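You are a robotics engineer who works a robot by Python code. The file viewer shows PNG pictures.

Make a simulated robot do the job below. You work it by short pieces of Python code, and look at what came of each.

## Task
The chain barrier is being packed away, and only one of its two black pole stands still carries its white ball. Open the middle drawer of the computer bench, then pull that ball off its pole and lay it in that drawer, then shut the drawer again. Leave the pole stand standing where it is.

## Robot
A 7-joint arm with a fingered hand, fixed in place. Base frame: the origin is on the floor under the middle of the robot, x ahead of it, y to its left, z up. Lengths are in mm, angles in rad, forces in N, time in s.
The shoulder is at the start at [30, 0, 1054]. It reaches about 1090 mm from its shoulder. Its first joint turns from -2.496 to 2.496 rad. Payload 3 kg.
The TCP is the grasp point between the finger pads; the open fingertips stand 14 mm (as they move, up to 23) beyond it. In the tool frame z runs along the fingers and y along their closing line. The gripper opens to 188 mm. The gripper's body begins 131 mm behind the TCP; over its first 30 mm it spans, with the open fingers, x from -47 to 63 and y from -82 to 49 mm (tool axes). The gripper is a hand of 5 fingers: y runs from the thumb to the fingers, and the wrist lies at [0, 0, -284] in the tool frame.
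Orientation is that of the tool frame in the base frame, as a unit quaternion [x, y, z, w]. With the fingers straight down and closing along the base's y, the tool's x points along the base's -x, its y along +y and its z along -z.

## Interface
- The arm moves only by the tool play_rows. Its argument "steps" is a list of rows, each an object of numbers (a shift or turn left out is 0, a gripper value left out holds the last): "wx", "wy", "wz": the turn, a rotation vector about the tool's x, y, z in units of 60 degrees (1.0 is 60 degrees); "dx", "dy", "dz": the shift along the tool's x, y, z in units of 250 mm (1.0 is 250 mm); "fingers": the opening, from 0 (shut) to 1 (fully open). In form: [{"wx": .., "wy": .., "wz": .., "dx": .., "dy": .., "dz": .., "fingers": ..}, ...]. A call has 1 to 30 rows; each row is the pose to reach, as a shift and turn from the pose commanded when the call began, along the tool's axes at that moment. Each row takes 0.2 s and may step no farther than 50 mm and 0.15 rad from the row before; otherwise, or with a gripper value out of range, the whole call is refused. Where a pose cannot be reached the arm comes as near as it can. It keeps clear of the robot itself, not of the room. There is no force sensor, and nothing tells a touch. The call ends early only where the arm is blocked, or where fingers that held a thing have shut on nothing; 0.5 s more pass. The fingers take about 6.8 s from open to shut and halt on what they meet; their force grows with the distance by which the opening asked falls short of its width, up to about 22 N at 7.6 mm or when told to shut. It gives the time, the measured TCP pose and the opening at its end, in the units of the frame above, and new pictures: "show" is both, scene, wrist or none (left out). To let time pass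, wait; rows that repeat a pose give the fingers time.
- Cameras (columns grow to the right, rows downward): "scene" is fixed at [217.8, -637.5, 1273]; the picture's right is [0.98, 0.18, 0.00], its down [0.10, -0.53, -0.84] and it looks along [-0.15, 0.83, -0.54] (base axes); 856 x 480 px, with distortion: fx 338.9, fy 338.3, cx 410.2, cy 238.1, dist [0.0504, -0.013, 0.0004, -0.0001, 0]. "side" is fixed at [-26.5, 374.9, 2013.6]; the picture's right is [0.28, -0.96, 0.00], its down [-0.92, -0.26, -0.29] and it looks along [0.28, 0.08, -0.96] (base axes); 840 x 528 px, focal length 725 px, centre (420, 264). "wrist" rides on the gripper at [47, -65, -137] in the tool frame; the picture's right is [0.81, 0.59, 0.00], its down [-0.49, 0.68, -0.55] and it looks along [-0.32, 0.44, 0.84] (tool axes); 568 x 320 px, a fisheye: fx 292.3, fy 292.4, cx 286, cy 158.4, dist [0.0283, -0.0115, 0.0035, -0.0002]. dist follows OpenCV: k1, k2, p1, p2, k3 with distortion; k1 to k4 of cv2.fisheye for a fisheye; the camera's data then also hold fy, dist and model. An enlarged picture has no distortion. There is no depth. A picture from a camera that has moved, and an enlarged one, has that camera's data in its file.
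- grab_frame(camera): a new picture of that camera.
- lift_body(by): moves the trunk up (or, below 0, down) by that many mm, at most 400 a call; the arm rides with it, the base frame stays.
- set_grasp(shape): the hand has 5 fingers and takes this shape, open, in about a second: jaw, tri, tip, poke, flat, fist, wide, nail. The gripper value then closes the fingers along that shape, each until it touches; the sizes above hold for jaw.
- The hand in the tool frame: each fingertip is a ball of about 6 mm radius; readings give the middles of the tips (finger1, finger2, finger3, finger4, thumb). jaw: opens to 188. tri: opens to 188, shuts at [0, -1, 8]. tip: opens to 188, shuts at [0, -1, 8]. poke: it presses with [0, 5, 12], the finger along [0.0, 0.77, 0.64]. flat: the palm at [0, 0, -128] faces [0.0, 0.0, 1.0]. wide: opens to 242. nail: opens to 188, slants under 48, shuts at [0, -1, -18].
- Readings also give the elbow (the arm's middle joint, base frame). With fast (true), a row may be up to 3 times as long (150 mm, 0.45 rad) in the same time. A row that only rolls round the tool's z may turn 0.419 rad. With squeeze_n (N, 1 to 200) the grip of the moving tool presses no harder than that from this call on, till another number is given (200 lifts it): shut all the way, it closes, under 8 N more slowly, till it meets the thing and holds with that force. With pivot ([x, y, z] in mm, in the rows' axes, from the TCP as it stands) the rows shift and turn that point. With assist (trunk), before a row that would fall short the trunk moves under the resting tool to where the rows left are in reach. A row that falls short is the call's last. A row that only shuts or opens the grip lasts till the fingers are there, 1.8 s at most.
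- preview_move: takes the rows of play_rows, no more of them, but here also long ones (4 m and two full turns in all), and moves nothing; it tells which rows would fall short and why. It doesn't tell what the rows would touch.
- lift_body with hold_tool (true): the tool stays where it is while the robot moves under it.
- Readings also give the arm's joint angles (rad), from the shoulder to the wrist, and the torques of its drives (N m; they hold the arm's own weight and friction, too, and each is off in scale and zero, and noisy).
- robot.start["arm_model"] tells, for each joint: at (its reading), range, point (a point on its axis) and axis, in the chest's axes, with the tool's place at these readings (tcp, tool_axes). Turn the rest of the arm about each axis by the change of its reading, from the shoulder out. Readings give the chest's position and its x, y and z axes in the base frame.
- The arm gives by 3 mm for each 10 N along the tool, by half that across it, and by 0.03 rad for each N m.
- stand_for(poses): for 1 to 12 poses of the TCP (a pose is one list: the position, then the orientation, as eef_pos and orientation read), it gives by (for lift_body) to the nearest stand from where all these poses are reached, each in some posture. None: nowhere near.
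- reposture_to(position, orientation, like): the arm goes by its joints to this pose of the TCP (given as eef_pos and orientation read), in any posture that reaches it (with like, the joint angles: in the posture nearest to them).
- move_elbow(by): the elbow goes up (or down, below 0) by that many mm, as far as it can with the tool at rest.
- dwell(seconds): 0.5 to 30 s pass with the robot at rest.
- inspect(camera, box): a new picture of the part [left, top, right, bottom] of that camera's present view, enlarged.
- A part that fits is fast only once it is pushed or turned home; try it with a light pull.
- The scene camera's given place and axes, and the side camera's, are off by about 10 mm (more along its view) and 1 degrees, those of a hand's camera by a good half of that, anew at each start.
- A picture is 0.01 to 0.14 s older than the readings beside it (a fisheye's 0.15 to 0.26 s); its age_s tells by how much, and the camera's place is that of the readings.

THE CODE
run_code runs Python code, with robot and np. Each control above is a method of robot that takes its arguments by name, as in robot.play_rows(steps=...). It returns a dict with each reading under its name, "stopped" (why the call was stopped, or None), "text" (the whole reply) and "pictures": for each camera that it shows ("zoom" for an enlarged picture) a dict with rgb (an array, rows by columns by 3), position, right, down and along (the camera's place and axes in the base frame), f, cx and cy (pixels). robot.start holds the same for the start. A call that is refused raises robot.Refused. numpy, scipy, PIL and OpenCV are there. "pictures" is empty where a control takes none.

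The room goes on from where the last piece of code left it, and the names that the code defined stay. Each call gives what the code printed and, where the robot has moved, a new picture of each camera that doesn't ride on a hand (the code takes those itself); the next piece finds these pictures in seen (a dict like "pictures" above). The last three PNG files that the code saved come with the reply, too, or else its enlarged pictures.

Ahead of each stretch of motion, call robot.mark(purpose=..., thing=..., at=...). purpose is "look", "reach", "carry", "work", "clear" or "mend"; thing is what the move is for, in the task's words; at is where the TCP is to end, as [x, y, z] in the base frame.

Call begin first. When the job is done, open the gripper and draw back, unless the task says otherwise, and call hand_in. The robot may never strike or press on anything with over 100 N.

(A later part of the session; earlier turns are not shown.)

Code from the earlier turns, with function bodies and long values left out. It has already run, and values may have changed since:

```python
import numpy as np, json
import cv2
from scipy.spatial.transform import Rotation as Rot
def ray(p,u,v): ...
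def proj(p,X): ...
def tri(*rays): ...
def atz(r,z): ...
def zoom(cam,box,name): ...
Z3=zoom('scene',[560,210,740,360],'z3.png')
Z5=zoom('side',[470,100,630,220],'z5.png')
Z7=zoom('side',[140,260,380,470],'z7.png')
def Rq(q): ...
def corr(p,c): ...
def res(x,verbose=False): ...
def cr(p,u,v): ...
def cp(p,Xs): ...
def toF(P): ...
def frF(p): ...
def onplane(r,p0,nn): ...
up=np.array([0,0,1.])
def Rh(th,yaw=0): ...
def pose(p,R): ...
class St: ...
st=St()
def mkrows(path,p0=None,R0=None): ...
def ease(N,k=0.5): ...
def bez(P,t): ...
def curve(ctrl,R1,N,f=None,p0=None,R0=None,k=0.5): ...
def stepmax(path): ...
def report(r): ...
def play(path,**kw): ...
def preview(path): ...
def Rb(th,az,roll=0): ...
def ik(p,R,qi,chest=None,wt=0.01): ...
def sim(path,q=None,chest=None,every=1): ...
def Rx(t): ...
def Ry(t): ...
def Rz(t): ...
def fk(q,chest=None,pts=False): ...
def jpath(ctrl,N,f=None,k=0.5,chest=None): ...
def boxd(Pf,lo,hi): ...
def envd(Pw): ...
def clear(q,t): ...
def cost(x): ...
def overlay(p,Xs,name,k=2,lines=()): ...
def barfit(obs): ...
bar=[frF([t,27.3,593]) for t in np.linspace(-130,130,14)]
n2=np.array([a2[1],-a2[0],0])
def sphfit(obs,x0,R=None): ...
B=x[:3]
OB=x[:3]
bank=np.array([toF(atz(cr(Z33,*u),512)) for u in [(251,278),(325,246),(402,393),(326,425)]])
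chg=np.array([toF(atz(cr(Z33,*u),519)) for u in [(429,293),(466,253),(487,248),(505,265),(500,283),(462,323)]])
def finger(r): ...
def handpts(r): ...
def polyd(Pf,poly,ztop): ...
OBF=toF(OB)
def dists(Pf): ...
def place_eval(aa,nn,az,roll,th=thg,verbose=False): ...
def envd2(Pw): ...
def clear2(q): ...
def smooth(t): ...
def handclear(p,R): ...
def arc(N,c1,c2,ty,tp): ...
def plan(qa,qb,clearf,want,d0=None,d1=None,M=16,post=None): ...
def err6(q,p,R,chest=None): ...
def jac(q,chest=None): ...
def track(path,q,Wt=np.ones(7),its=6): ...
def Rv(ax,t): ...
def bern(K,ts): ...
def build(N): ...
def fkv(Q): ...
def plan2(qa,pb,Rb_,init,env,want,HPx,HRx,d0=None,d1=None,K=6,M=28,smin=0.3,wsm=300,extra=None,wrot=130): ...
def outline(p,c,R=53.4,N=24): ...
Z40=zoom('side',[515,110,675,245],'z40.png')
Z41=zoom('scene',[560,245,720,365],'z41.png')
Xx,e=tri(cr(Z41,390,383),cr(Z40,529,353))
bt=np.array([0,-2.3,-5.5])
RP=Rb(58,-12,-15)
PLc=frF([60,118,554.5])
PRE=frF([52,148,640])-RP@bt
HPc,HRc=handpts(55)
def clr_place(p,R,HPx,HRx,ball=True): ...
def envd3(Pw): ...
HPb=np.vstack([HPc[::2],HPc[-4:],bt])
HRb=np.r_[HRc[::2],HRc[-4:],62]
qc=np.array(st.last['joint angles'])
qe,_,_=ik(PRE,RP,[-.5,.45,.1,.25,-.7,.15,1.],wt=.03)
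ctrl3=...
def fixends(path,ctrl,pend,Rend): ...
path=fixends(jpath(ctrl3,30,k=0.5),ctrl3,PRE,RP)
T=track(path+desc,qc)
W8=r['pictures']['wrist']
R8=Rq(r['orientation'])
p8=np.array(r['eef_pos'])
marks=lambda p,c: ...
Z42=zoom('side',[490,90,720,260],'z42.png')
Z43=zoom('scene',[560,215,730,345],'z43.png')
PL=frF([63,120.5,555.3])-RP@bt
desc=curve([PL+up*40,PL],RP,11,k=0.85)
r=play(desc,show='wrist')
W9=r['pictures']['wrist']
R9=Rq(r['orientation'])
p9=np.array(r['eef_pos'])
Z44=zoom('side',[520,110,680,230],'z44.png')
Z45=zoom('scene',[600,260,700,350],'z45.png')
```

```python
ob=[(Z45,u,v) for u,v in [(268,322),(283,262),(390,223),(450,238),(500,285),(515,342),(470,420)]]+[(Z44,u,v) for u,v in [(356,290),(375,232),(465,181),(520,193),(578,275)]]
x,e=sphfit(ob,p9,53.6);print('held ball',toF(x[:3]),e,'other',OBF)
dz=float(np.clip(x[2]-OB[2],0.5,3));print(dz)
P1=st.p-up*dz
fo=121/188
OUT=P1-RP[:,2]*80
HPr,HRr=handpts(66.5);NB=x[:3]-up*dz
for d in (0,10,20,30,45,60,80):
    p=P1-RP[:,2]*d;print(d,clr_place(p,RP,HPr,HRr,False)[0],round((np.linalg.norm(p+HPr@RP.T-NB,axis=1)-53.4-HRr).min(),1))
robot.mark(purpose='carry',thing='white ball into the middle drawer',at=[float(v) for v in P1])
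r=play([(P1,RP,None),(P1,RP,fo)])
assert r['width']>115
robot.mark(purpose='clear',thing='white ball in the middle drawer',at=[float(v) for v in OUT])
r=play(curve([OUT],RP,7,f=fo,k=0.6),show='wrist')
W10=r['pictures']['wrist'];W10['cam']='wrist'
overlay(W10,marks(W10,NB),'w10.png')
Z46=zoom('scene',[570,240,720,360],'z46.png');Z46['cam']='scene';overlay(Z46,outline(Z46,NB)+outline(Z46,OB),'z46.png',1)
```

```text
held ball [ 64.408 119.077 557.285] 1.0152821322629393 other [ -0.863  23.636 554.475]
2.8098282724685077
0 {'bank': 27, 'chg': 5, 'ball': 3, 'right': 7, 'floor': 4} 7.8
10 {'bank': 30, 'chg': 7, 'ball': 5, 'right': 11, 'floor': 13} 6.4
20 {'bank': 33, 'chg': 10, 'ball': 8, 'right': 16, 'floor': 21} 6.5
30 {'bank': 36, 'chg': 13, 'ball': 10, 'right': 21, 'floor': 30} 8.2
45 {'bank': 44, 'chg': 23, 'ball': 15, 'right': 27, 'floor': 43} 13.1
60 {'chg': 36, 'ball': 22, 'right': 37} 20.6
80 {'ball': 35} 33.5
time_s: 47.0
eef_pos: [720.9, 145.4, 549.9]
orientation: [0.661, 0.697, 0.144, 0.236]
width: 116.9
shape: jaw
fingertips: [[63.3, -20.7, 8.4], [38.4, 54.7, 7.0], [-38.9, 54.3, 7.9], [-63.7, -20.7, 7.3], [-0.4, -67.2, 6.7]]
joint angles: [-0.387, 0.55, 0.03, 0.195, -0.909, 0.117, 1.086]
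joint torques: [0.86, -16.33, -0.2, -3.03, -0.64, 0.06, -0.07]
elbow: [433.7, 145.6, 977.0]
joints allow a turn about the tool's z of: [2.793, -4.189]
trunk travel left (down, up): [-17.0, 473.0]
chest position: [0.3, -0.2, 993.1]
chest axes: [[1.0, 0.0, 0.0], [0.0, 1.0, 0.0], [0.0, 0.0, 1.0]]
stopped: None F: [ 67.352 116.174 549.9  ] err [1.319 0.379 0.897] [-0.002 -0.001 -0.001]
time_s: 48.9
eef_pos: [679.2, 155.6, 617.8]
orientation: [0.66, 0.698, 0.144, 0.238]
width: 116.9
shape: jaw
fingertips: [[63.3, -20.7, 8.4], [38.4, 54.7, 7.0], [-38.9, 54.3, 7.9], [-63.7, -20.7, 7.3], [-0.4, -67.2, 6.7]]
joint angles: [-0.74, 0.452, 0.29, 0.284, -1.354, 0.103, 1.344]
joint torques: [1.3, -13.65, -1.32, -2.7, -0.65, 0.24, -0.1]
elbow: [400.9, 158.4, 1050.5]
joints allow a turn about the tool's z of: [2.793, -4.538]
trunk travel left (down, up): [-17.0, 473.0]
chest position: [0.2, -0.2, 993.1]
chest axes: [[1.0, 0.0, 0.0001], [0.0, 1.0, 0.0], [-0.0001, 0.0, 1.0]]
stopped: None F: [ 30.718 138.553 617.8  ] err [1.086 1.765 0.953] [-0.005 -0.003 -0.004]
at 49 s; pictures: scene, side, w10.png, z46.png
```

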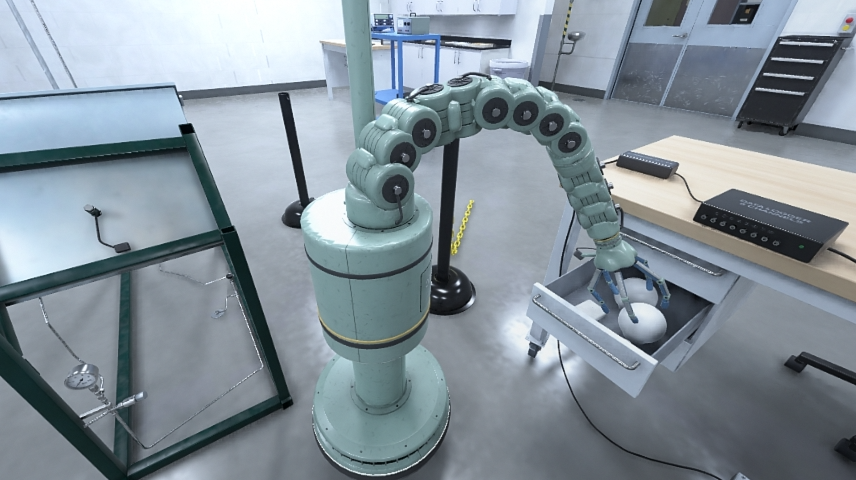

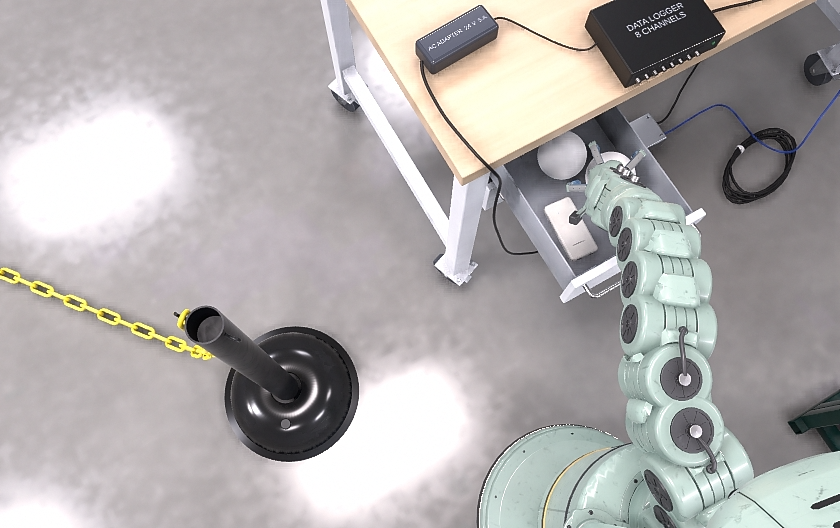

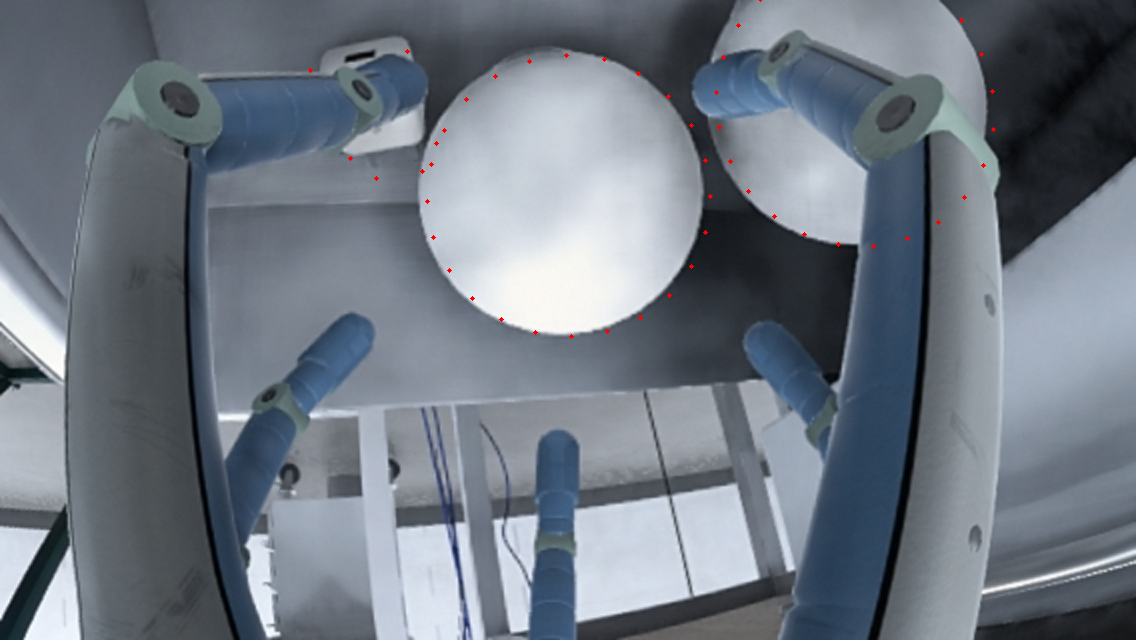

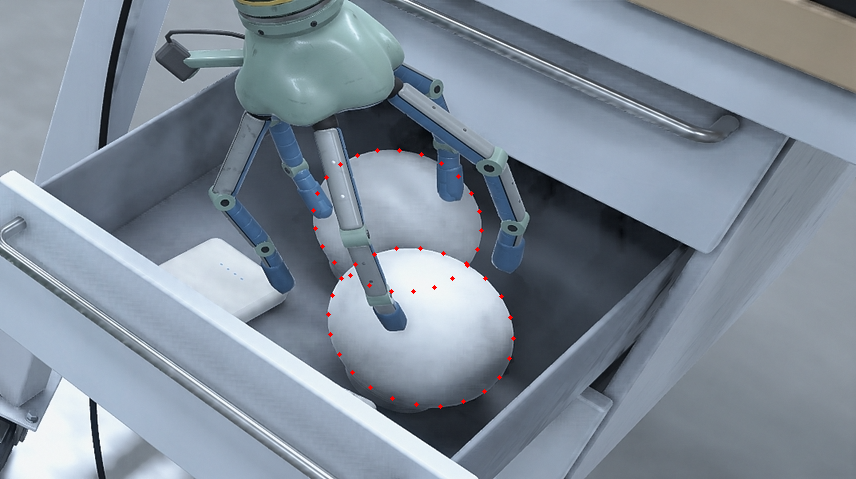

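```python
RS=Rh(38)
HPs,HRs=handpts(6.5)
def gap(p,R,nbar):
    Pf=toF(p+HPs@R.T);return (np.hypot(Pf[:,1]-nbar,Pf[:,2]-593)-5-HRs).min()
for z in (575,581,587): print(z,gap(frF([0,56,z]),RS,27.3))
SPRE=frF([0,378,581]);SEND=frF([0,45,581])
Pf=toF(SEND+HPs@RS.T);print({k:round((v-HRs).min()) for k,v in dists(Pf).items() if k in('cab','tophandle','table')})
def envd4(Pw):
    Pw=np.atleast_2d(Pw);Pf=toF(Pw)
    trunk=boxd(np.c_[np.hypot(*Pw[:,:2].T),Pw[:,2]],[-1,0],[185,900])
    return np.minimum.reduce([boxd(Pf,[-300,-650,770],[1200,74,850]),boxd(Pf,[45,-90,850],[290,78,900]),boxd(Pf,[-162,-500,355],[162,0,800]),boxd(Pf,[-140,-3,718],[140,33,738]),boxd(Pf,[-300,0,0],[-180,92,850]),
       boxd(Pf,[-146,0,490],[-141,290,611]),boxd(Pf,[141,0,490],[146,290,611]),boxd(Pf,[-146,0,490],[146,290,525]),boxd(Pf,[-163,286,490],[163,305,624]),boxd(Pf,[-140,300,587],[140,341,599]),
       np.linalg.norm(Pw-NB,axis=1)-54,np.linalg.norm(Pw-OB,axis=1)-54,trunk])
qc=np.array(st.last['joint angles'])
qe,_,_=ik(SPRE,RS,[0.2,.5,.3,.45,-1.7,-.3,-.1],wt=.03);print(qe)
HPm,HRm=handpts(45);HPm=np.vstack([HPm[1::2],HPm[-4:]]);HRm=np.r_[HRm[1::2],HRm[-4:]]
cands=[]
for init in ([qc,np.array([-.5,.3,.2,.45,-1.2,-.05,1.]),np.array([.3,.35,.3,.55,-1.6,-.25,.1]),qe],[qc,np.array([-.7,.3,.4,.4,-.4,0,.3]),np.array([0,.35,.3,.55,-.9,-.3,-.3]),qe]):
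    c_,cost_=plan2(qc,SPRE,RS,init,envd4,lambda t:min(45,25+t*150,15+(1-t)*200),HPm,HRm,d0=-RP[:,2],smin=0.2,wrot=170);cands.append((cost_,c_))
for cost_,ctrl4 in sorted(cands,key=lambda z:-z[0]):
    path=fixends(jpath(ctrl4,22,f=0.0,k=0.5),ctrl4,SPRE,RS);print(stepmax(path))
    push=curve([SEND],RS,8,p0=SPRE,R0=RS)
    T=track(path+push,qc)
    for i,((p,R,_),q) in enumerate(zip(path+push,T)):
        hp,hr=handpts(max(6.5,67-max(0,i-1)*2.76));print(toF(p).round(),R[:,2].round(2),q,round((envd4(p+hp@R.T)-hr).min()))
    pv=preview(path+push)
```

```text
575 9.683258098407835
581 9.080075964776743
587 8.477085421237224
{'cab': 39, 'tophandle': 66, 'table': 81}
[ 0.325  0.485  0.365  0.469 -1.645 -0.265 -0.272]
cost 9598 len 375.0 clear [19. 33. 50. 46. 43. 46. 46. 44. 47. 50. 49. 44. 42. 31.  4.] 60.0 sv [0.11 0.08 0.12 0.16 0.19 0.21 0.22 0.24 0.26 0.29 0.32 0.34 0.35 0.35 0.33] end [ 0.103  0.481  0.58   0.439 -1.969 -0.248 -0.098]
cost 9598 len 375.0 clear [19. 33. 50. 46. 43. 46. 46. 44. 47. 50. 49. 44. 42. 31.  4.] 60.0 sv [0.11 0.08 0.12 0.16 0.19 0.21 0.22 0.24 0.26 0.29 0.32 0.34 0.35 0.35 0.33] end [ 0.103  0.481  0.58   0.439 -1.969 -0.248 -0.098]
(np.float64(21.382099521150966), 0.11094724871959716)
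[ 32. 145. 624.] [ 0.5  -0.01 -0.87] [-0.646  0.429  0.291  0.311 -1.38   0.063  1.281  0.   ] 37
[ 33. 151. 634.] [ 0.49  0.1  -0.86] [-0.547  0.409  0.294  0.334 -1.434  0.02   1.236  0.   ] 41
[ 35. 158. 645.] [ 0.49  0.21 -0.85] [-0.456  0.394  0.308  0.354 -1.508 -0.025  1.197  0.   ] 46
[ 37. 168. 658.] [ 0.49  0.31 -0.81] [-0.362  0.383  0.32   0.371 -1.577 -0.068  1.155  0.   ] 42
[ 38. 180. 672.] [ 0.49  0.39 -0.78] [-0.266  0.375  0.321  0.387 -1.642 -0.105  1.121  0.   ] 39
[ 37. 195. 684.] [ 0.49  0.45 -0.75] [-0.174  0.368  0.313  0.401 -1.704 -0.134  1.097  0.   ] 36
[ 35. 211. 695.] [ 0.48  0.5  -0.72] [-0.091  0.36   0.301  0.414 -1.762 -0.154  1.077  0.   ] 37
[ 33. 229. 703.] [ 0.46  0.52 -0.71] [-0.019  0.352  0.288  0.426 -1.816 -0.166  1.052  0.   ] 41
[ 32. 249. 708.] [ 0.45  0.54 -0.71] [ 0.044  0.344  0.279  0.436 -1.866 -0.172  1.016  0.   ] 44
[ 32. 269. 709.] [ 0.44  0.54 -0.71] [ 0.101  0.339  0.276  0.446 -1.914 -0.176  0.965  0.   ] 45
[ 32. 290. 707.] [ 0.44  0.55 -0.71] [ 0.155  0.339  0.283  0.453 -1.962 -0.181  0.898  0.   ] 45
[ 32. 311. 702.] [ 0.44  0.57 -0.69] [ 0.207  0.345  0.298  0.458 -2.011 -0.19   0.815  0.   ] 47
[ 30. 331. 693.] [ 0.44  0.59 -0.67] [ 0.255  0.357  0.323  0.459 -2.06  -0.202  0.721  0.   ] 50
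[ 28. 348. 683.] [ 0.46  0.62 -0.64] [ 0.294  0.374  0.353  0.457 -2.107 -0.218  0.621  0.   ] 53
[ 25. 363. 671.] [ 0.48  0.63 -0.61] [ 0.318  0.394  0.388  0.453 -2.148 -0.233  0.521  0.   ] 50
[ 21. 375. 658.] [ 0.5   0.64 -0.58] [ 0.323  0.413  0.424  0.447 -2.178 -0.247  0.424  0.   ] 48
[ 17. 383. 644.] [ 0.51  0.64 -0.57] [ 0.307  0.431  0.462  0.441 -2.194 -0.256  0.334  0.   ] 44
[ 14. 387. 630.] [ 0.52  0.63 -0.57] [ 0.27   0.446  0.499  0.435 -2.194 -0.26   0.25   0.   ] 40
[ 10. 387. 616.] [ 0.53  0.62 -0.58] [ 0.216  0.457  0.536  0.431 -2.179 -0.26   0.172  0.   ] 32
[  7. 384. 603.] [ 0.54  0.6  -0.59] [ 0.151  0.466  0.575  0.428 -2.15  -0.257  0.1    0.   ] 24
[  4. 381. 592.] [ 0.55  0.58 -0.6 ] [ 0.082  0.473  0.613  0.426 -2.113 -0.253  0.034  0.   ] 20
[ -0. 378. 581.] [ 0.56  0.56 -0.62] [ 0.032  0.48   0.628  0.428 -2.054 -0.249 -0.041  7.449] 19
[  0. 351. 581.] [ 0.56  0.56 -0.62] [-0.056  0.481  0.628  0.422 -1.958 -0.255 -0.031  1.237] -7
[ -0. 312. 581.] [ 0.56  0.56 -0.62] [-0.177  0.484  0.611  0.409 -1.828 -0.265  0.007  0.   ] -12
[  0. 264. 581.] [ 0.56  0.56 -0.62] [-0.299  0.491  0.569  0.389 -1.674 -0.275  0.08   0.   ] -18
[  0. 211. 581.] [ 0.56  0.56 -0.62] [-0.393  0.503  0.503  0.363 -1.521 -0.28   0.19   0.   ] -16
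[  0. 159. 581.] [ 0.56  0.56 -0.62] [-0.446  0.519  0.423  0.33  -1.397 -0.275  0.325  0.   ] -20
[ -0. 111. 581.] [ 0.56  0.56 -0.62] [-0.455  0.537  0.34   0.293 -1.318 -0.26   0.468  0.   ] -17
[ -0.  72. 581.] [ 0.56  0.56 -0.62] [-0.43   0.554  0.264  0.256 -1.289 -0.24   0.602  0.   ] -15
[  0.  45. 581.] [ 0.56  0.56 -0.62] [-0.39   0.569  0.202  0.225 -1.296 -0.221  0.712  0.   ] -35
every row is in reach
fingertips at the last pose, as now bent (base frame): [[675.0, 284.0, 559.0], [724.0, 299.0, 619.0], [780.0, 245.0, 618.0], [765.0, 194.0, 560.0], [699.0, 219.0, 524.0]]
(np.float64(21.383141264123985), 0.11094686020780122)
[ 32. 145. 624.] [ 0.5  -0.01 -0.87] [-0.646  0.429  0.291  0.311 -1.38   0.063  1.281  0.   ] 37
[ 33. 151. 634.] [ 0.49  0.1  -0.86] [-0.547  0.409  0.294  0.334 -1.434  0.02   1.236  0.   ] 41
[ 35. 158. 645.] [ 0.49  0.21 -0.85] [-0.456  0.394  0.309  0.354 -1.508 -0.025  1.197  0.   ] 46
[ 37. 168. 658.] [ 0.49  0.31 -0.81] [-0.363  0.383  0.32   0.371 -1.577 -0.068  1.155  0.   ] 42
[ 38. 180. 672.] [ 0.49  0.39 -0.78] [-0.266  0.375  0.321  0.387 -1.642 -0.105  1.121  0.   ] 39
[ 37. 195. 684.] [ 0.49  0.45 -0.75] [-0.174  0.368  0.313  0.401 -1.704 -0.134  1.097  0.   ] 36
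[ 35. 211. 695.] [ 0.48  0.5  -0.72] [-0.091  0.36   0.301  0.414 -1.762 -0.154  1.077  0.   ] 37
[ 33. 229. 703.] [ 0.46  0.52 -0.71] [-0.019  0.352  0.288  0.426 -1.816 -0.166  1.052  0.   ] 41
[ 32. 249. 708.] [ 0.45  0.54 -0.71] [ 0.044  0.344  0.279  0.436 -1.866 -0.172  1.016  0.   ] 44
[ 32. 269. 709.] [ 0.44  0.54 -0.71] [ 0.101  0.339  0.276  0.446 -1.914 -0.176  0.965  0.   ] 45
[ 32. 290. 707.] [ 0.44  0.55 -0.71] [ 0.155  0.339  0.283  0.453 -1.962 -0.181  0.898  0.   ] 45
[ 32. 311. 702.] [ 0.44  0.57 -0.69] [ 0.207  0.345  0.298  0.458 -2.011 -0.19   0.815  0.   ] 47
[ 30. 331. 693.] [ 0.44  0.59 -0.67] [ 0.255  0.357  0.323  0.459 -2.06  -0.202  0.721  0.   ] 50
[ 28. 348. 683.] [ 0.46  0.62 -0.64] [ 0.294  0.374  0.353  0.457 -2.107 -0.218  0.621  0.   ] 53
[ 25. 363. 671.] [ 0.48  0.63 -0.61] [ 0.318  0.394  0.388  0.453 -2.148 -0.233  0.521  0.   ] 50
[ 21. 375. 658.] [ 0.5   0.64 -0.58] [ 0.323  0.414  0.424  0.447 -2.178 -0.247  0.425  0.   ] 48
[ 17. 383. 644.] [ 0.51  0.64 -0.57] [ 0.307  0.431  0.462  0.441 -2.194 -0.256  0.334  0.   ] 44
[ 14. 387. 630.] [ 0.52  0.63 -0.57] [ 0.27   0.446  0.499  0.435 -2.194 -0.26   0.25   0.   ] 40
[ 10. 387. 616.] [ 0.53  0.62 -0.58] [ 0.216  0.457  0.536  0.431 -2.179 -0.26   0.172  0.   ] 32
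[  7. 384. 603.] [ 0.54  0.6  -0.59] [ 0.151  0.466  0.575  0.428 -2.15  -0.257  0.1    0.   ] 24
[  4. 381. 592.] [ 0.55  0.58 -0.6 ] [ 0.082  0.473  0.613  0.426 -2.113 -0.253  0.034  0.   ] 20
[ -0. 378. 581.] [ 0.56  0.56 -0.62] [ 0.032  0.48   0.628  0.428 -2.054 -0.249 -0.041  7.448] 19
[  0. 351. 581.] [ 0.56  0.56 -0.62] [-0.056  0.481  0.628  0.422 -1.958 -0.255 -0.031  1.236] -7
[ -0. 312. 581.] [ 0.56  0.56 -0.62] [-0.177  0.484  0.611  0.409 -1.828 -0.265  0.007  0.   ] -12
[  0. 264. 581.] [ 0.56  0.56 -0.62] [-0.299  0.491  0.569  0.389 -1.674 -0.275  0.08   0.   ] -18
[  0. 211. 581.] [ 0.56  0.56 -0.62] [-0.393  0.503  0.503  0.363 -1.521 -0.28   0.19   0.   ] -16
[  0. 159. 581.] [ 0.56  0.56 -0.62] [-0.446  0.519  0.423  0.33  -1.397 -0.275  0.325  0.   ] -20
[ -0. 111. 581.] [ 0.56  0.56 -0.62] [-0.455  0.537  0.34   0.293 -1.318 -0.26   0.468  0.   ] -17
[ -0.  72. 581.] [ 0.56  0.56 -0.62] [-0.43   0.554  0.264  0.256 -1.289 -0.24   0.602  0.   ] -15
[  0.  45. 581.] [ 0.56  0.56 -0.62] [-0.39   0.569  0.202  0.225 -1.296 -0.221  0.712  0.   ] -35
every row is in reach
fingertips at the last pose, as now bent (base frame): [[675.0, 284.0, 559.0], [724.0, 299.0, 619.0], [780.0, 245.0, 618.0], [765.0, 194.0, 560.0], [699.0, 219.0, 524.0]]
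at 49 s; pictures: scene, side
```

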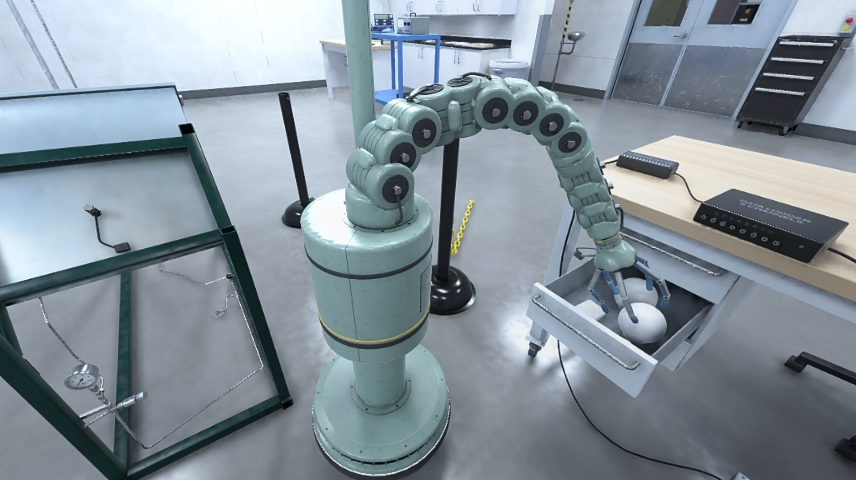

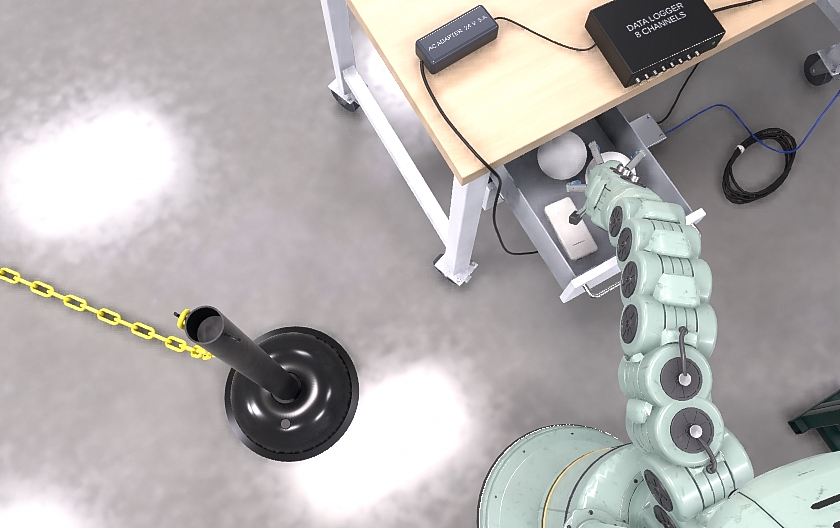

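```python
path=fixends(jpath(ctrl4,23,f=0.0,k=0.55),ctrl4,SPRE,RS)
pv=preview(path+curve([SEND],RS,7,p0=SPRE,R0=RS));assert pv['text'].startswith('every row')
robot.mark(purpose='reach',thing='handle of the middle drawer',at=[float(v) for v in SPRE])
r=play(path,show='wrist')
W11=r['pictures']['wrist'];W11['cam']='wrist'
overlay(W11,[b+n2*308 for b in bar],'w11.png')
Z47=zoom('side',[490,105,750,320],'z47.png');Z47['cam']='side';overlay(Z47,marks(Z47,NB)+[b+n2*308 for b in bar],'z47.png',1)
Z48=zoom('scene',[520,250,720,400],'z48.png');Z48['cam']='scene'
```

```text
every row is in reach
fingertips at the last pose, as now bent (base frame): [[675.0, 284.0, 559.0], [724.0, 299.0, 619.0], [780.0, 245.0, 618.0], [765.0, 194.0, 560.0], [699.0, 219.0, 524.0]]
time_s: 54.0
eef_pos: [490.3, 9.7, 582.5]
orientation: [0.343, 0.832, 0.403, 0.168]
width: 0.1
shape: jaw
fingertips: [[6.9, -1.4, 9.1], [5.4, 6.3, 8.8], [-2.3, 2.4, 8.4], [-9.0, -2.7, 8.9], [-0.4, -6.5, 8.1]]
joint angles: [0.131, 0.482, 0.552, 0.445, -1.916, -0.248, -0.136]
joint torques: [0.63, -10.33, -0.98, 0.52, -0.53, -0.61, 0.04]
elbow: [285.1, -216.6, 973.5]
joints allow a turn about the tool's z of: [3.316, -2.967]
trunk travel left (down, up): [-17.0, 473.0]
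chest position: [0.3, -0.2, 993.4]
chest axes: [[1.0, 0.0, 0.0], [0.0, 1.0, 0.0], [0.0, 0.0, 1.0]]
stopped: None F: [  0.997 375.38  582.5  ] err [2.561 1.141 1.5  ] [ 0.004  0.002 -0.005]
at 54 s; pictures: scene, side, w11.png, z47.png, z48.png
```

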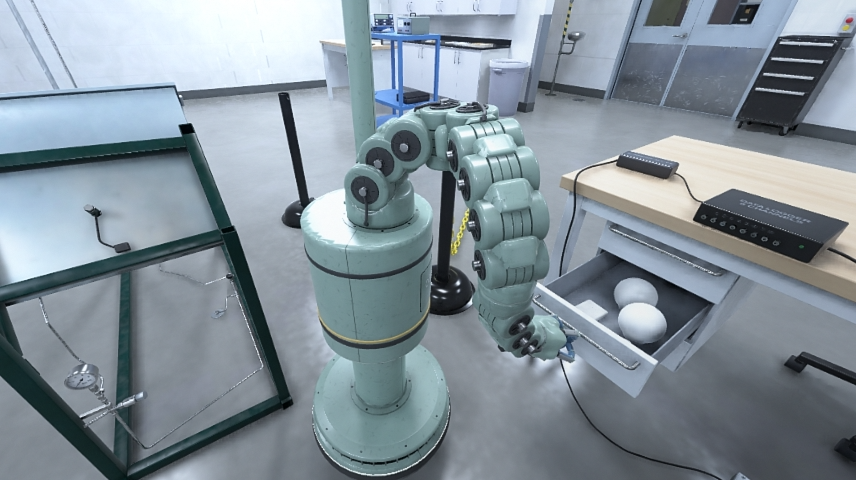

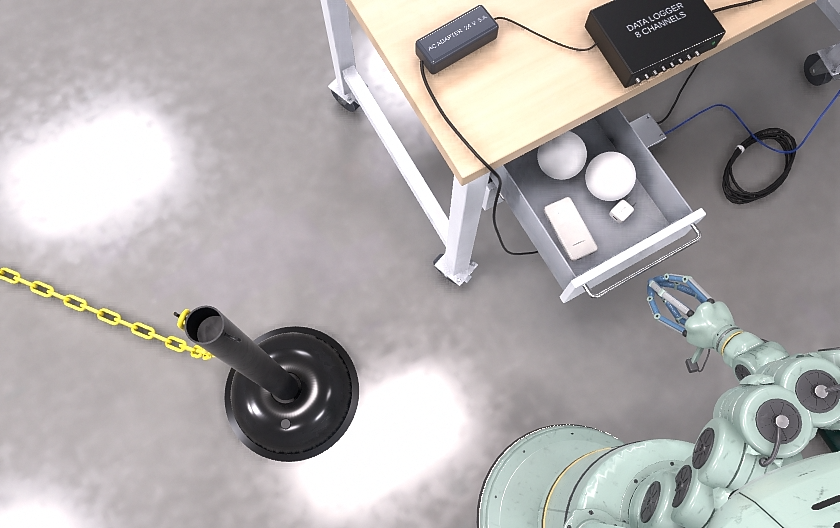

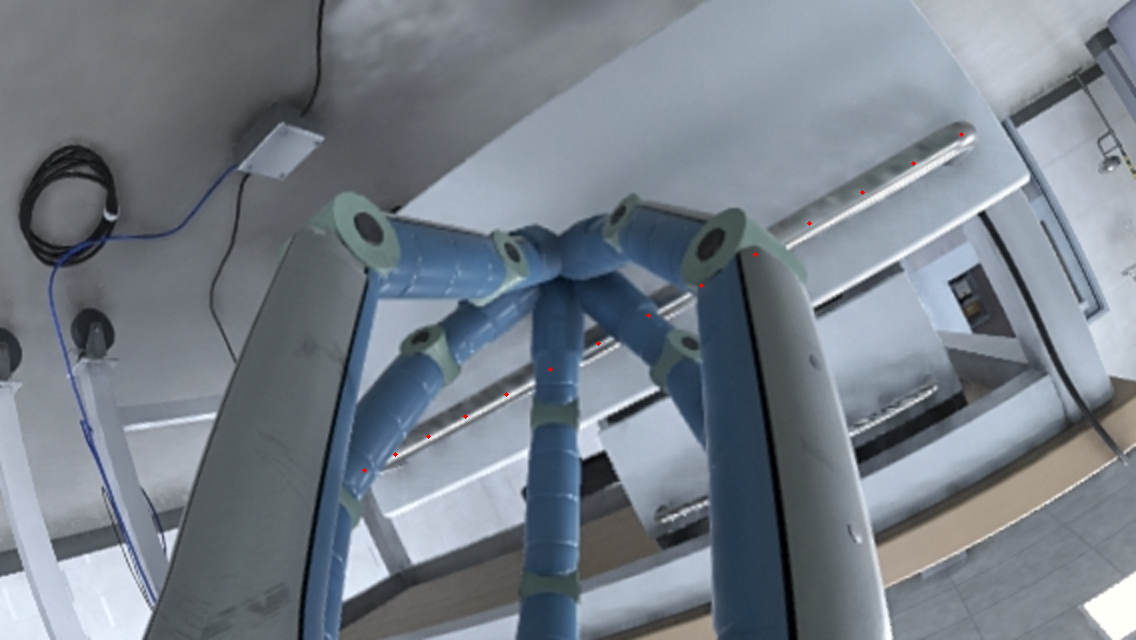

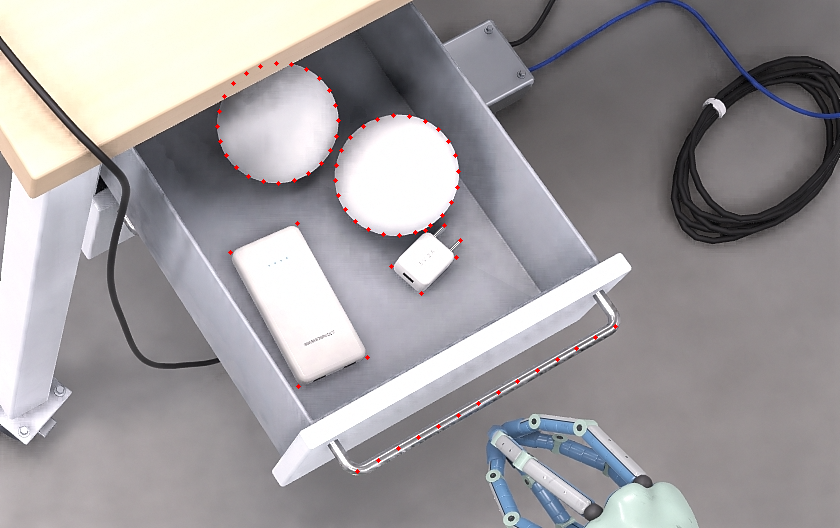

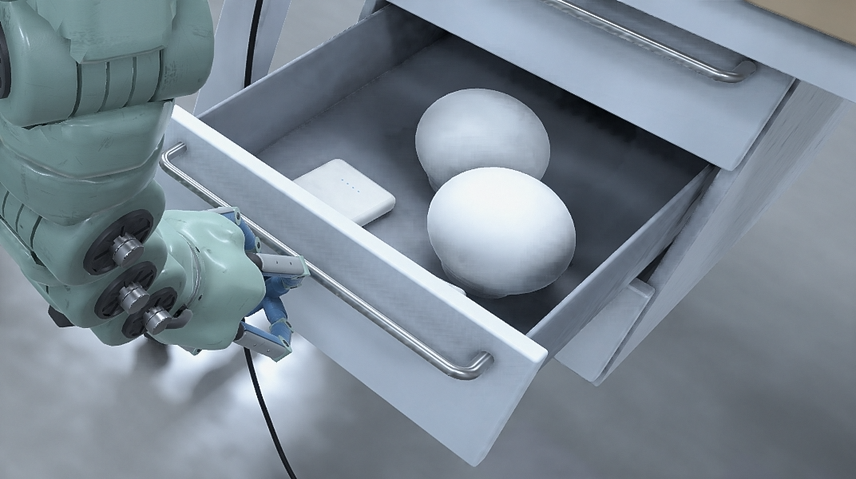

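```python
SEND=frF([-1,45,580])
robot.mark(purpose='work',thing='middle drawer',at=[float(v) for v in SEND])
path=curve([SEND],RS,27,f=0.0,k=0.85);print(stepmax(path))
r=play(path,show='wrist')
W12=r['pictures']['wrist'];W12['cam']='wrist'
overlay(W12,bar,'w12.png')
Z49=zoom('side',[470,100,630,220],'z49.png');Z49['cam']='side'
Z50=zoom('scene',[560,210,740,360],'z50.png');Z50['cam']='scene'
def shift(A,Bb,box,m=25):
    l,t,r_,b=box;g=lambda p:cv2.cvtColor(np.ascontiguousarray(p['rgb']),cv2.COLOR_RGB2GRAY)
    M=cv2.matchTemplate(g(Bb)[t-m:b+m,l-m:r_+m],g(A)[t:b,l:r_],cv2.TM_CCOEFF_NORMED);_,v,_,loc=cv2.minMaxLoc(M);return loc[0]-m,loc[1]-m,round(v,2)
print('mid handle side',shift(Z5,Z49,(225,295,300,345)),'low',shift(Z5,Z49,(205,410,270,455)),'table corner',shift(Z5,Z49,(26,320,90,385)))
print('mid handle scene',shift(Z3,Z50,(540,300,600,340)),'top',shift(Z3,Z50,(610,180,670,215)),'low',shift(Z3,Z50,(470,410,525,445)))
```

```text
(np.float64(18.308058923447156), 1.8023662491704658e-16)
time_s: 60.0
eef_pos: [721.6, 245.2, 579.3]
orientation: [0.343, 0.832, 0.403, 0.167]
width: 14.8
shape: jaw
fingertips: [[3.3, -1.5, 5.7], [3.5, 6.6, 6.0], [-2.8, 5.2, 7.8], [-5.6, -2.8, 4.5], [0.5, -8.4, 2.7]]
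joint angles: [-0.253, 0.564, 0.106, 0.236, -1.204, -0.209, 0.63]
joint torques: [0.01, -17.78, -0.47, -5.1, 0.37, -1.14, 0.03]
elbow: [443.4, 49.7, 949.8]
joints allow a turn about the tool's z of: [2.443, -4.014]
trunk travel left (down, up): [-17.0, 473.0]
chest position: [0.3, -0.2, 993.2]
chest axes: [[1.0, 0.0, 0.0], [0.0, 1.0, 0.0], [0.0, 0.0, 1.0]]
stopped: None F: [ -2.927  45.312 579.3  ] err [-1.58   1.146 -0.7  ] [ 0.005  0.003 -0.005]
mid handle side (2, 3, 0.87) low (0, 0, 0.98) table corner (0, 0, 0.91)
mid handle scene (-1, 1, 0.98) top (0, 0, 1.0) low (0, 0, 0.99)
at 62 s; pictures: scene, side, w12.png, z49.png, z50.png
```

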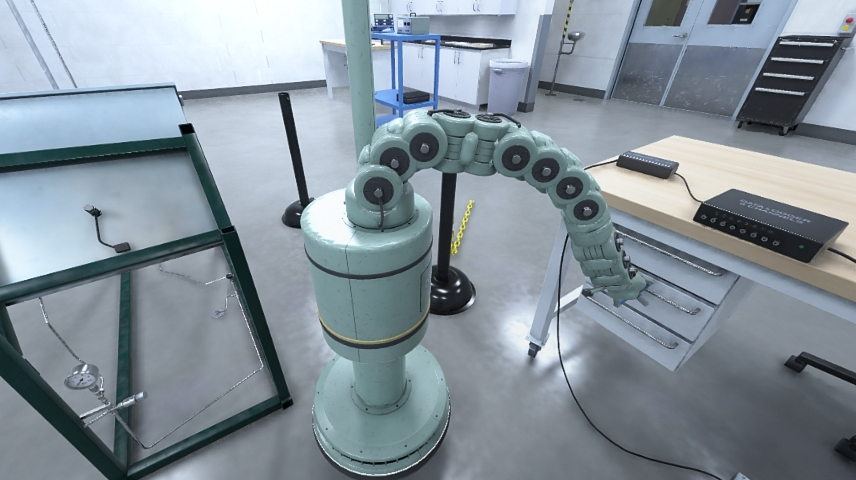

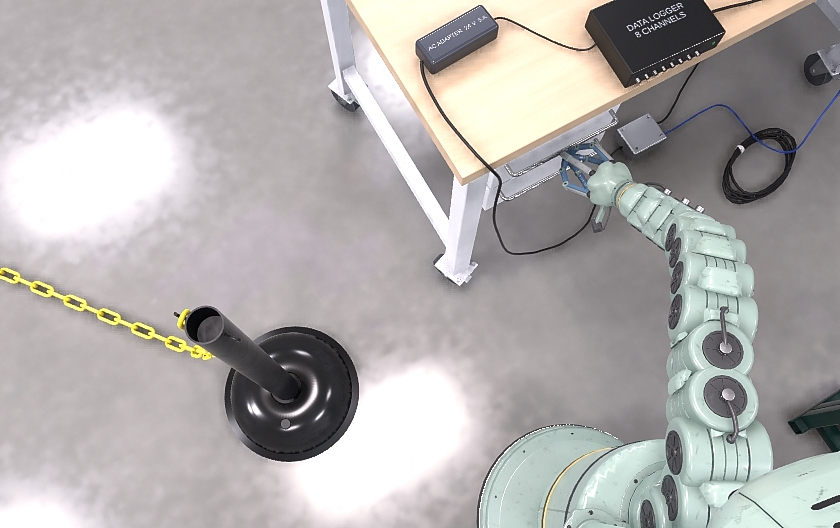

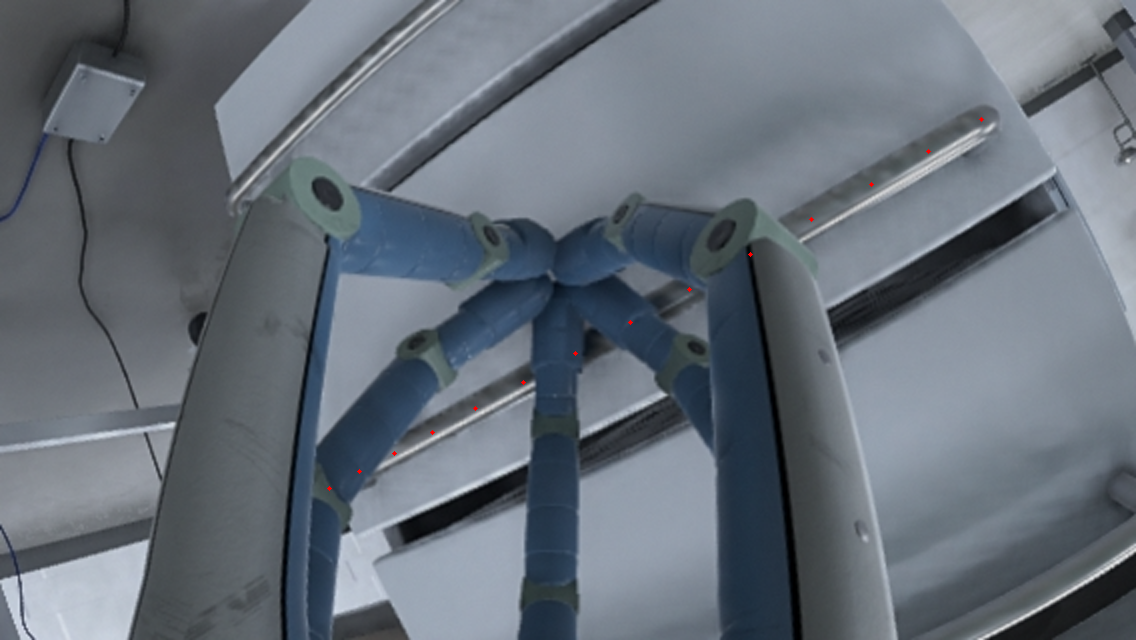

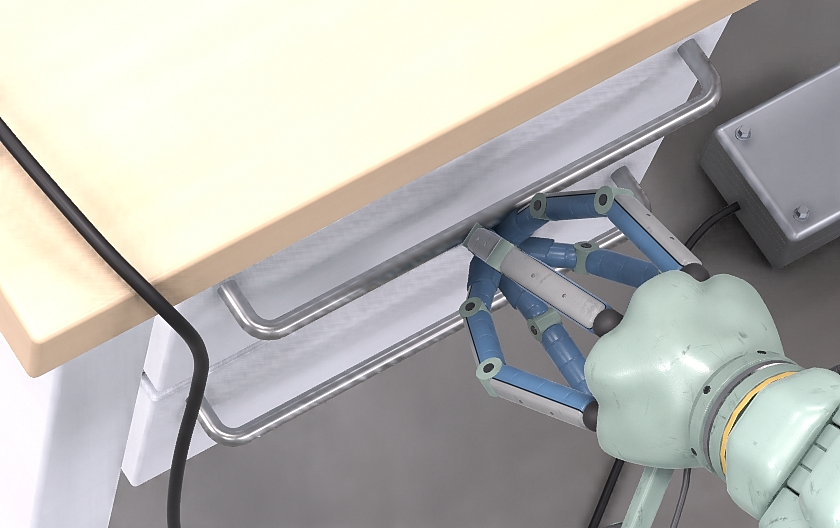

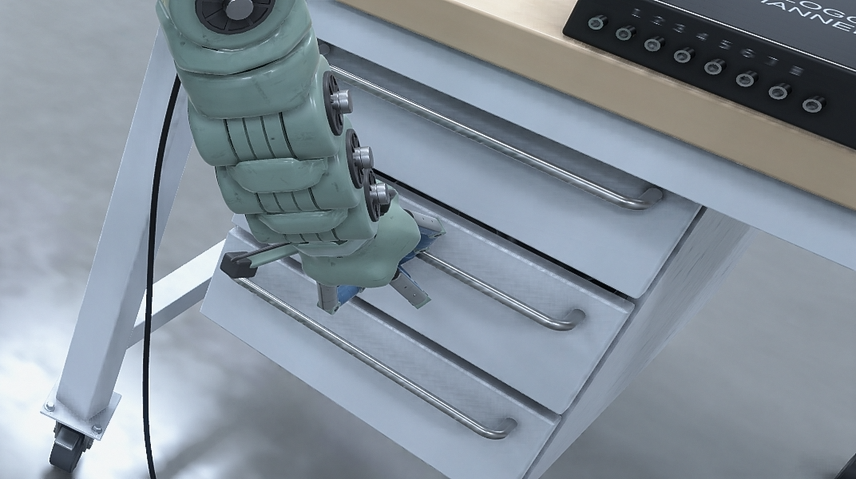

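```python
S2=st.p-n2*4
robot.mark(purpose='work',thing='middle drawer',at=[float(v) for v in S2])
r=play(curve([S2],RS,2))
Z49=zoom('side',[470,100,630,220],'z49.png');Z50=zoom('scene',[560,210,740,360],'z50.png')
print('mid handle side',shift(Z5,Z49,(225,295,300,345)),'low',shift(Z5,Z49,(205,410,270,455)),'table corner',shift(Z5,Z49,(26,320,90,385)))
print('mid handle scene',shift(Z3,Z50,(540,300,600,340)),'top',shift(Z3,Z50,(610,180,670,215)),'low',shift(Z3,Z50,(470,410,525,445)))
END=frF([0,200,680])
ret=curve([st.p+n2*70,END],RS,30,k=0.6)
ret=[(p,R,None if i<2 else 1.0) for i,(p,R,_) in enumerate(ret)]
for i,(p,R,_) in enumerate(ret):
    hp,hr=handpts(min(100,7+max(0,i-1)*2.8+3));print(round((envd(p+hp@R.T)-hr).min()),end=' ')
pv=preview(ret)
```

```text
time_s: 63.8
eef_pos: [725.0, 245.5, 579.5]
orientation: [0.342, 0.831, 0.404, 0.168]
width: 15.3
shape: jaw
fingertips: [[3.5, -0.9, 3.4], [4.3, 5.1, 7.1], [-2.6, 4.3, 5.5], [-5.9, -2.7, 3.6], [-0.2, -7.1, 3.2]]
joint angles: [-0.246, 0.565, 0.099, 0.232, -1.213, -0.206, 0.644]
joint torques: [0.58, -24.48, -1.56, -11.77, 0.75, -2.88, 0.1]
elbow: [442.1, 50.8, 950.2]
joints allow a turn about the tool's z of: [2.269, -4.014]
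trunk travel left (down, up): [-17.0, 473.0]
chest position: [0.2, -0.3, 993.2]
chest axes: [[1.0, 0.0, 0.0001], [0.0, 1.0, 0.0001], [-0.0001, -0.0001, 1.0]]
stopped: None F: [ -0.742  42.69  579.5  ] err [-1.006 -1.385 -0.5  ] [ 0.001  0.003 -0.006]
mid handle side (0, 0, 0.96) low (0, 0, 0.98) table corner (0, 0, 0.91)
mid handle scene (0, 0, 1.0) top (0, 0, 1.0) low (0, 0, 0.99)
-10 -8 -6 -4 -2 1 5 9 13 17 22 27 33 38 44 50 56 61 67 72 78 83 83 84 84 84 83 81 80 79 every row is in reach
fingertips at the last pose, as now bent (base frame): [[613.0, 140.0, 675.0], [618.0, 144.0, 680.0], [623.0, 138.0, 680.0], [620.0, 132.0, 676.0], [613.0, 133.0, 672.0]]
at 66 s; pictures: scene, side, z49.png, z50.png
```

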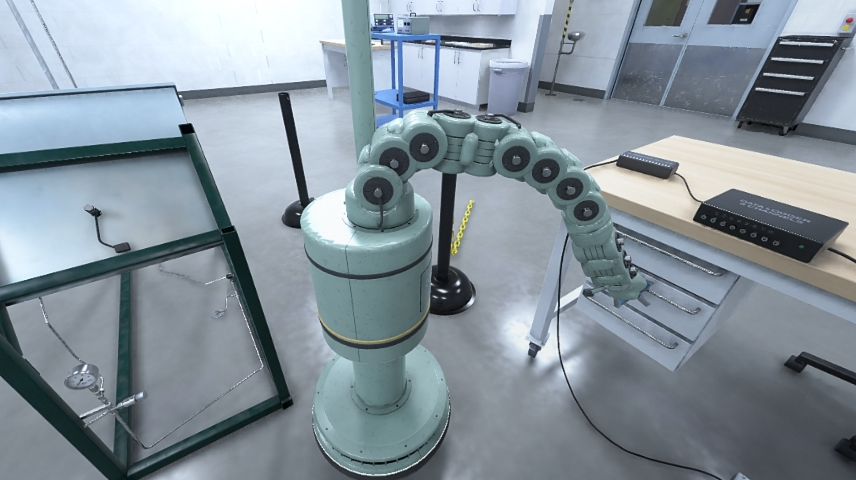

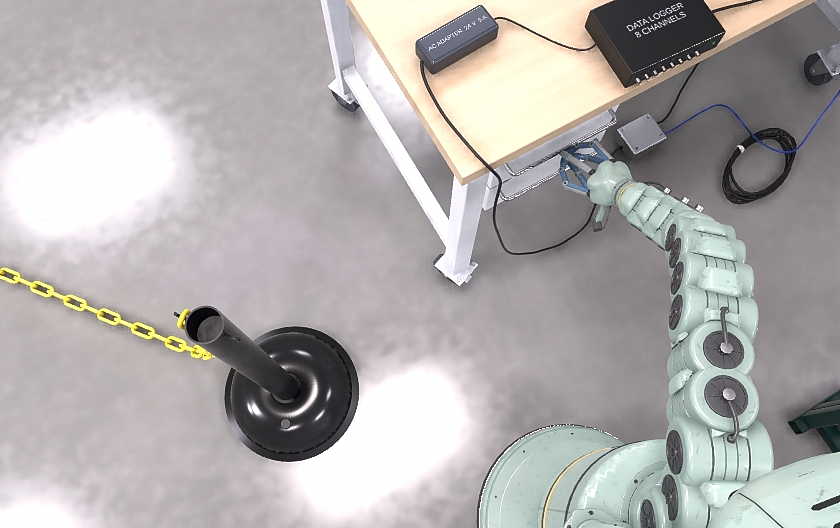

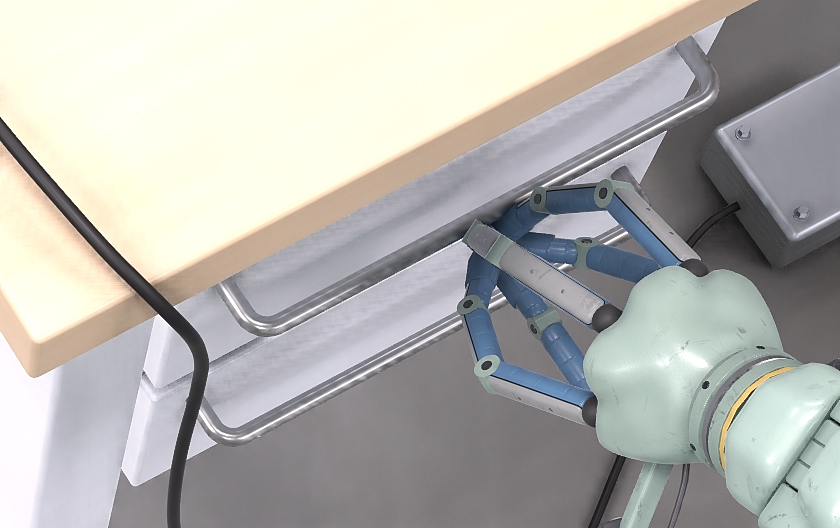

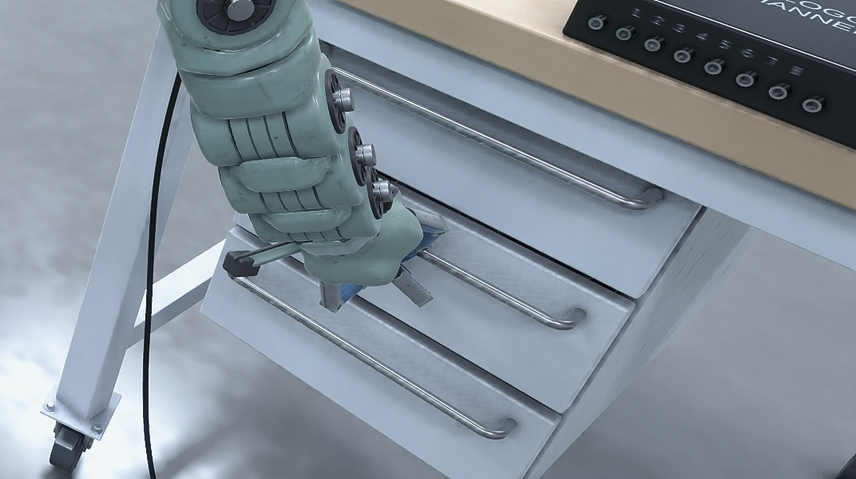

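```python
END=frF([0,220,680])
ret=curve([st.p+n2*90,END],RS,18,k=0.5)
ret=[(p,R,None if i<1 else 0.55) for i,(p,R,_) in enumerate(ret)]
pv=preview(ret);assert pv['text'].startswith('every row')
robot.mark(purpose='clear',thing='middle drawer',at=[float(v) for v in END])
r=play(ret,show='wrist')
Z49=zoom('side',[470,100,630,220],'z49.png')
Z50=zoom('scene',[560,210,740,360],'z50.png')
Z51=zoom('side',[140,260,380,470],'z51.png')
Z52=zoom('wrist',[150,0,470,240],'z52.png')
print('mid handle side',shift(Z5,Z49,(225,295,300,345)),'low',shift(Z5,Z49,(205,410,270,455)),'table corner',shift(Z5,Z49,(26,320,90,385)))
print('mid handle scene',shift(Z3,Z50,(540,300,600,340)),'top',shift(Z3,Z50,(610,180,670,215)),'low',shift(Z3,Z50,(470,410,525,445)))
print('stand base',shift(Z7,Z51,(400,380,640,495)),'hook',shift(Z7,Z51,(352,170,400,215)),'chain',shift(Z7,Z51,(30,115,160,205)))
```

```text
every row is in reach
fingertips at the last pose, as now bent (base frame): [[598.0, 127.0, 675.0], [604.0, 129.0, 679.0], [608.0, 123.0, 681.0], [605.0, 118.0, 676.0], [599.0, 120.0, 673.0]]
time_s: 72.6
eef_pos: [600.0, 120.5, 680.2]
orientation: [0.344, 0.831, 0.404, 0.169]
width: 104.0
shape: jaw
fingertips: [[54.9, -17.9, 7.6], [34.5, 45.4, 8.1], [-34.5, 48.7, 6.7], [-55.9, -17.5, 7.7], [-0.2, -57.9, 7.8]]
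joint angles: [-0.098, 0.379, 0.414, 0.463, -1.461, -0.197, -0.016]
joint torques: [1.31, -12.02, -1.98, -0.12, -0.42, -0.66, -0.04]
elbow: [370.8, -112.8, 1067.4]
joints allow a turn about the tool's z of: [2.967, -3.142]
trunk travel left (down, up): [-17.0, 473.0]
chest position: [0.3, -0.2, 993.5]
chest axes: [[1.0, 0.0, 0.0], [0.0, 1.0, 0.0], [0.0, 0.0, 1.0]]
stopped: None F: [ -0.232 219.465 680.2  ] err [0.216 0.541 0.2  ] [ 0.001 -0.    -0.003]
mid handle side (0, 0, 0.97) low (0, 0, 0.99) table corner (0, 0, 0.95)
mid handle scene (0, 0, 1.0) top (0, 0, 1.0) low (0, 0, 1.0)
stand base (0, 0, 1.0) hook (0, 0, 0.99) chain (0, 0, 1.0)
at 73 s; pictures: scene, side, z50.png, z51.png, z52.png
```

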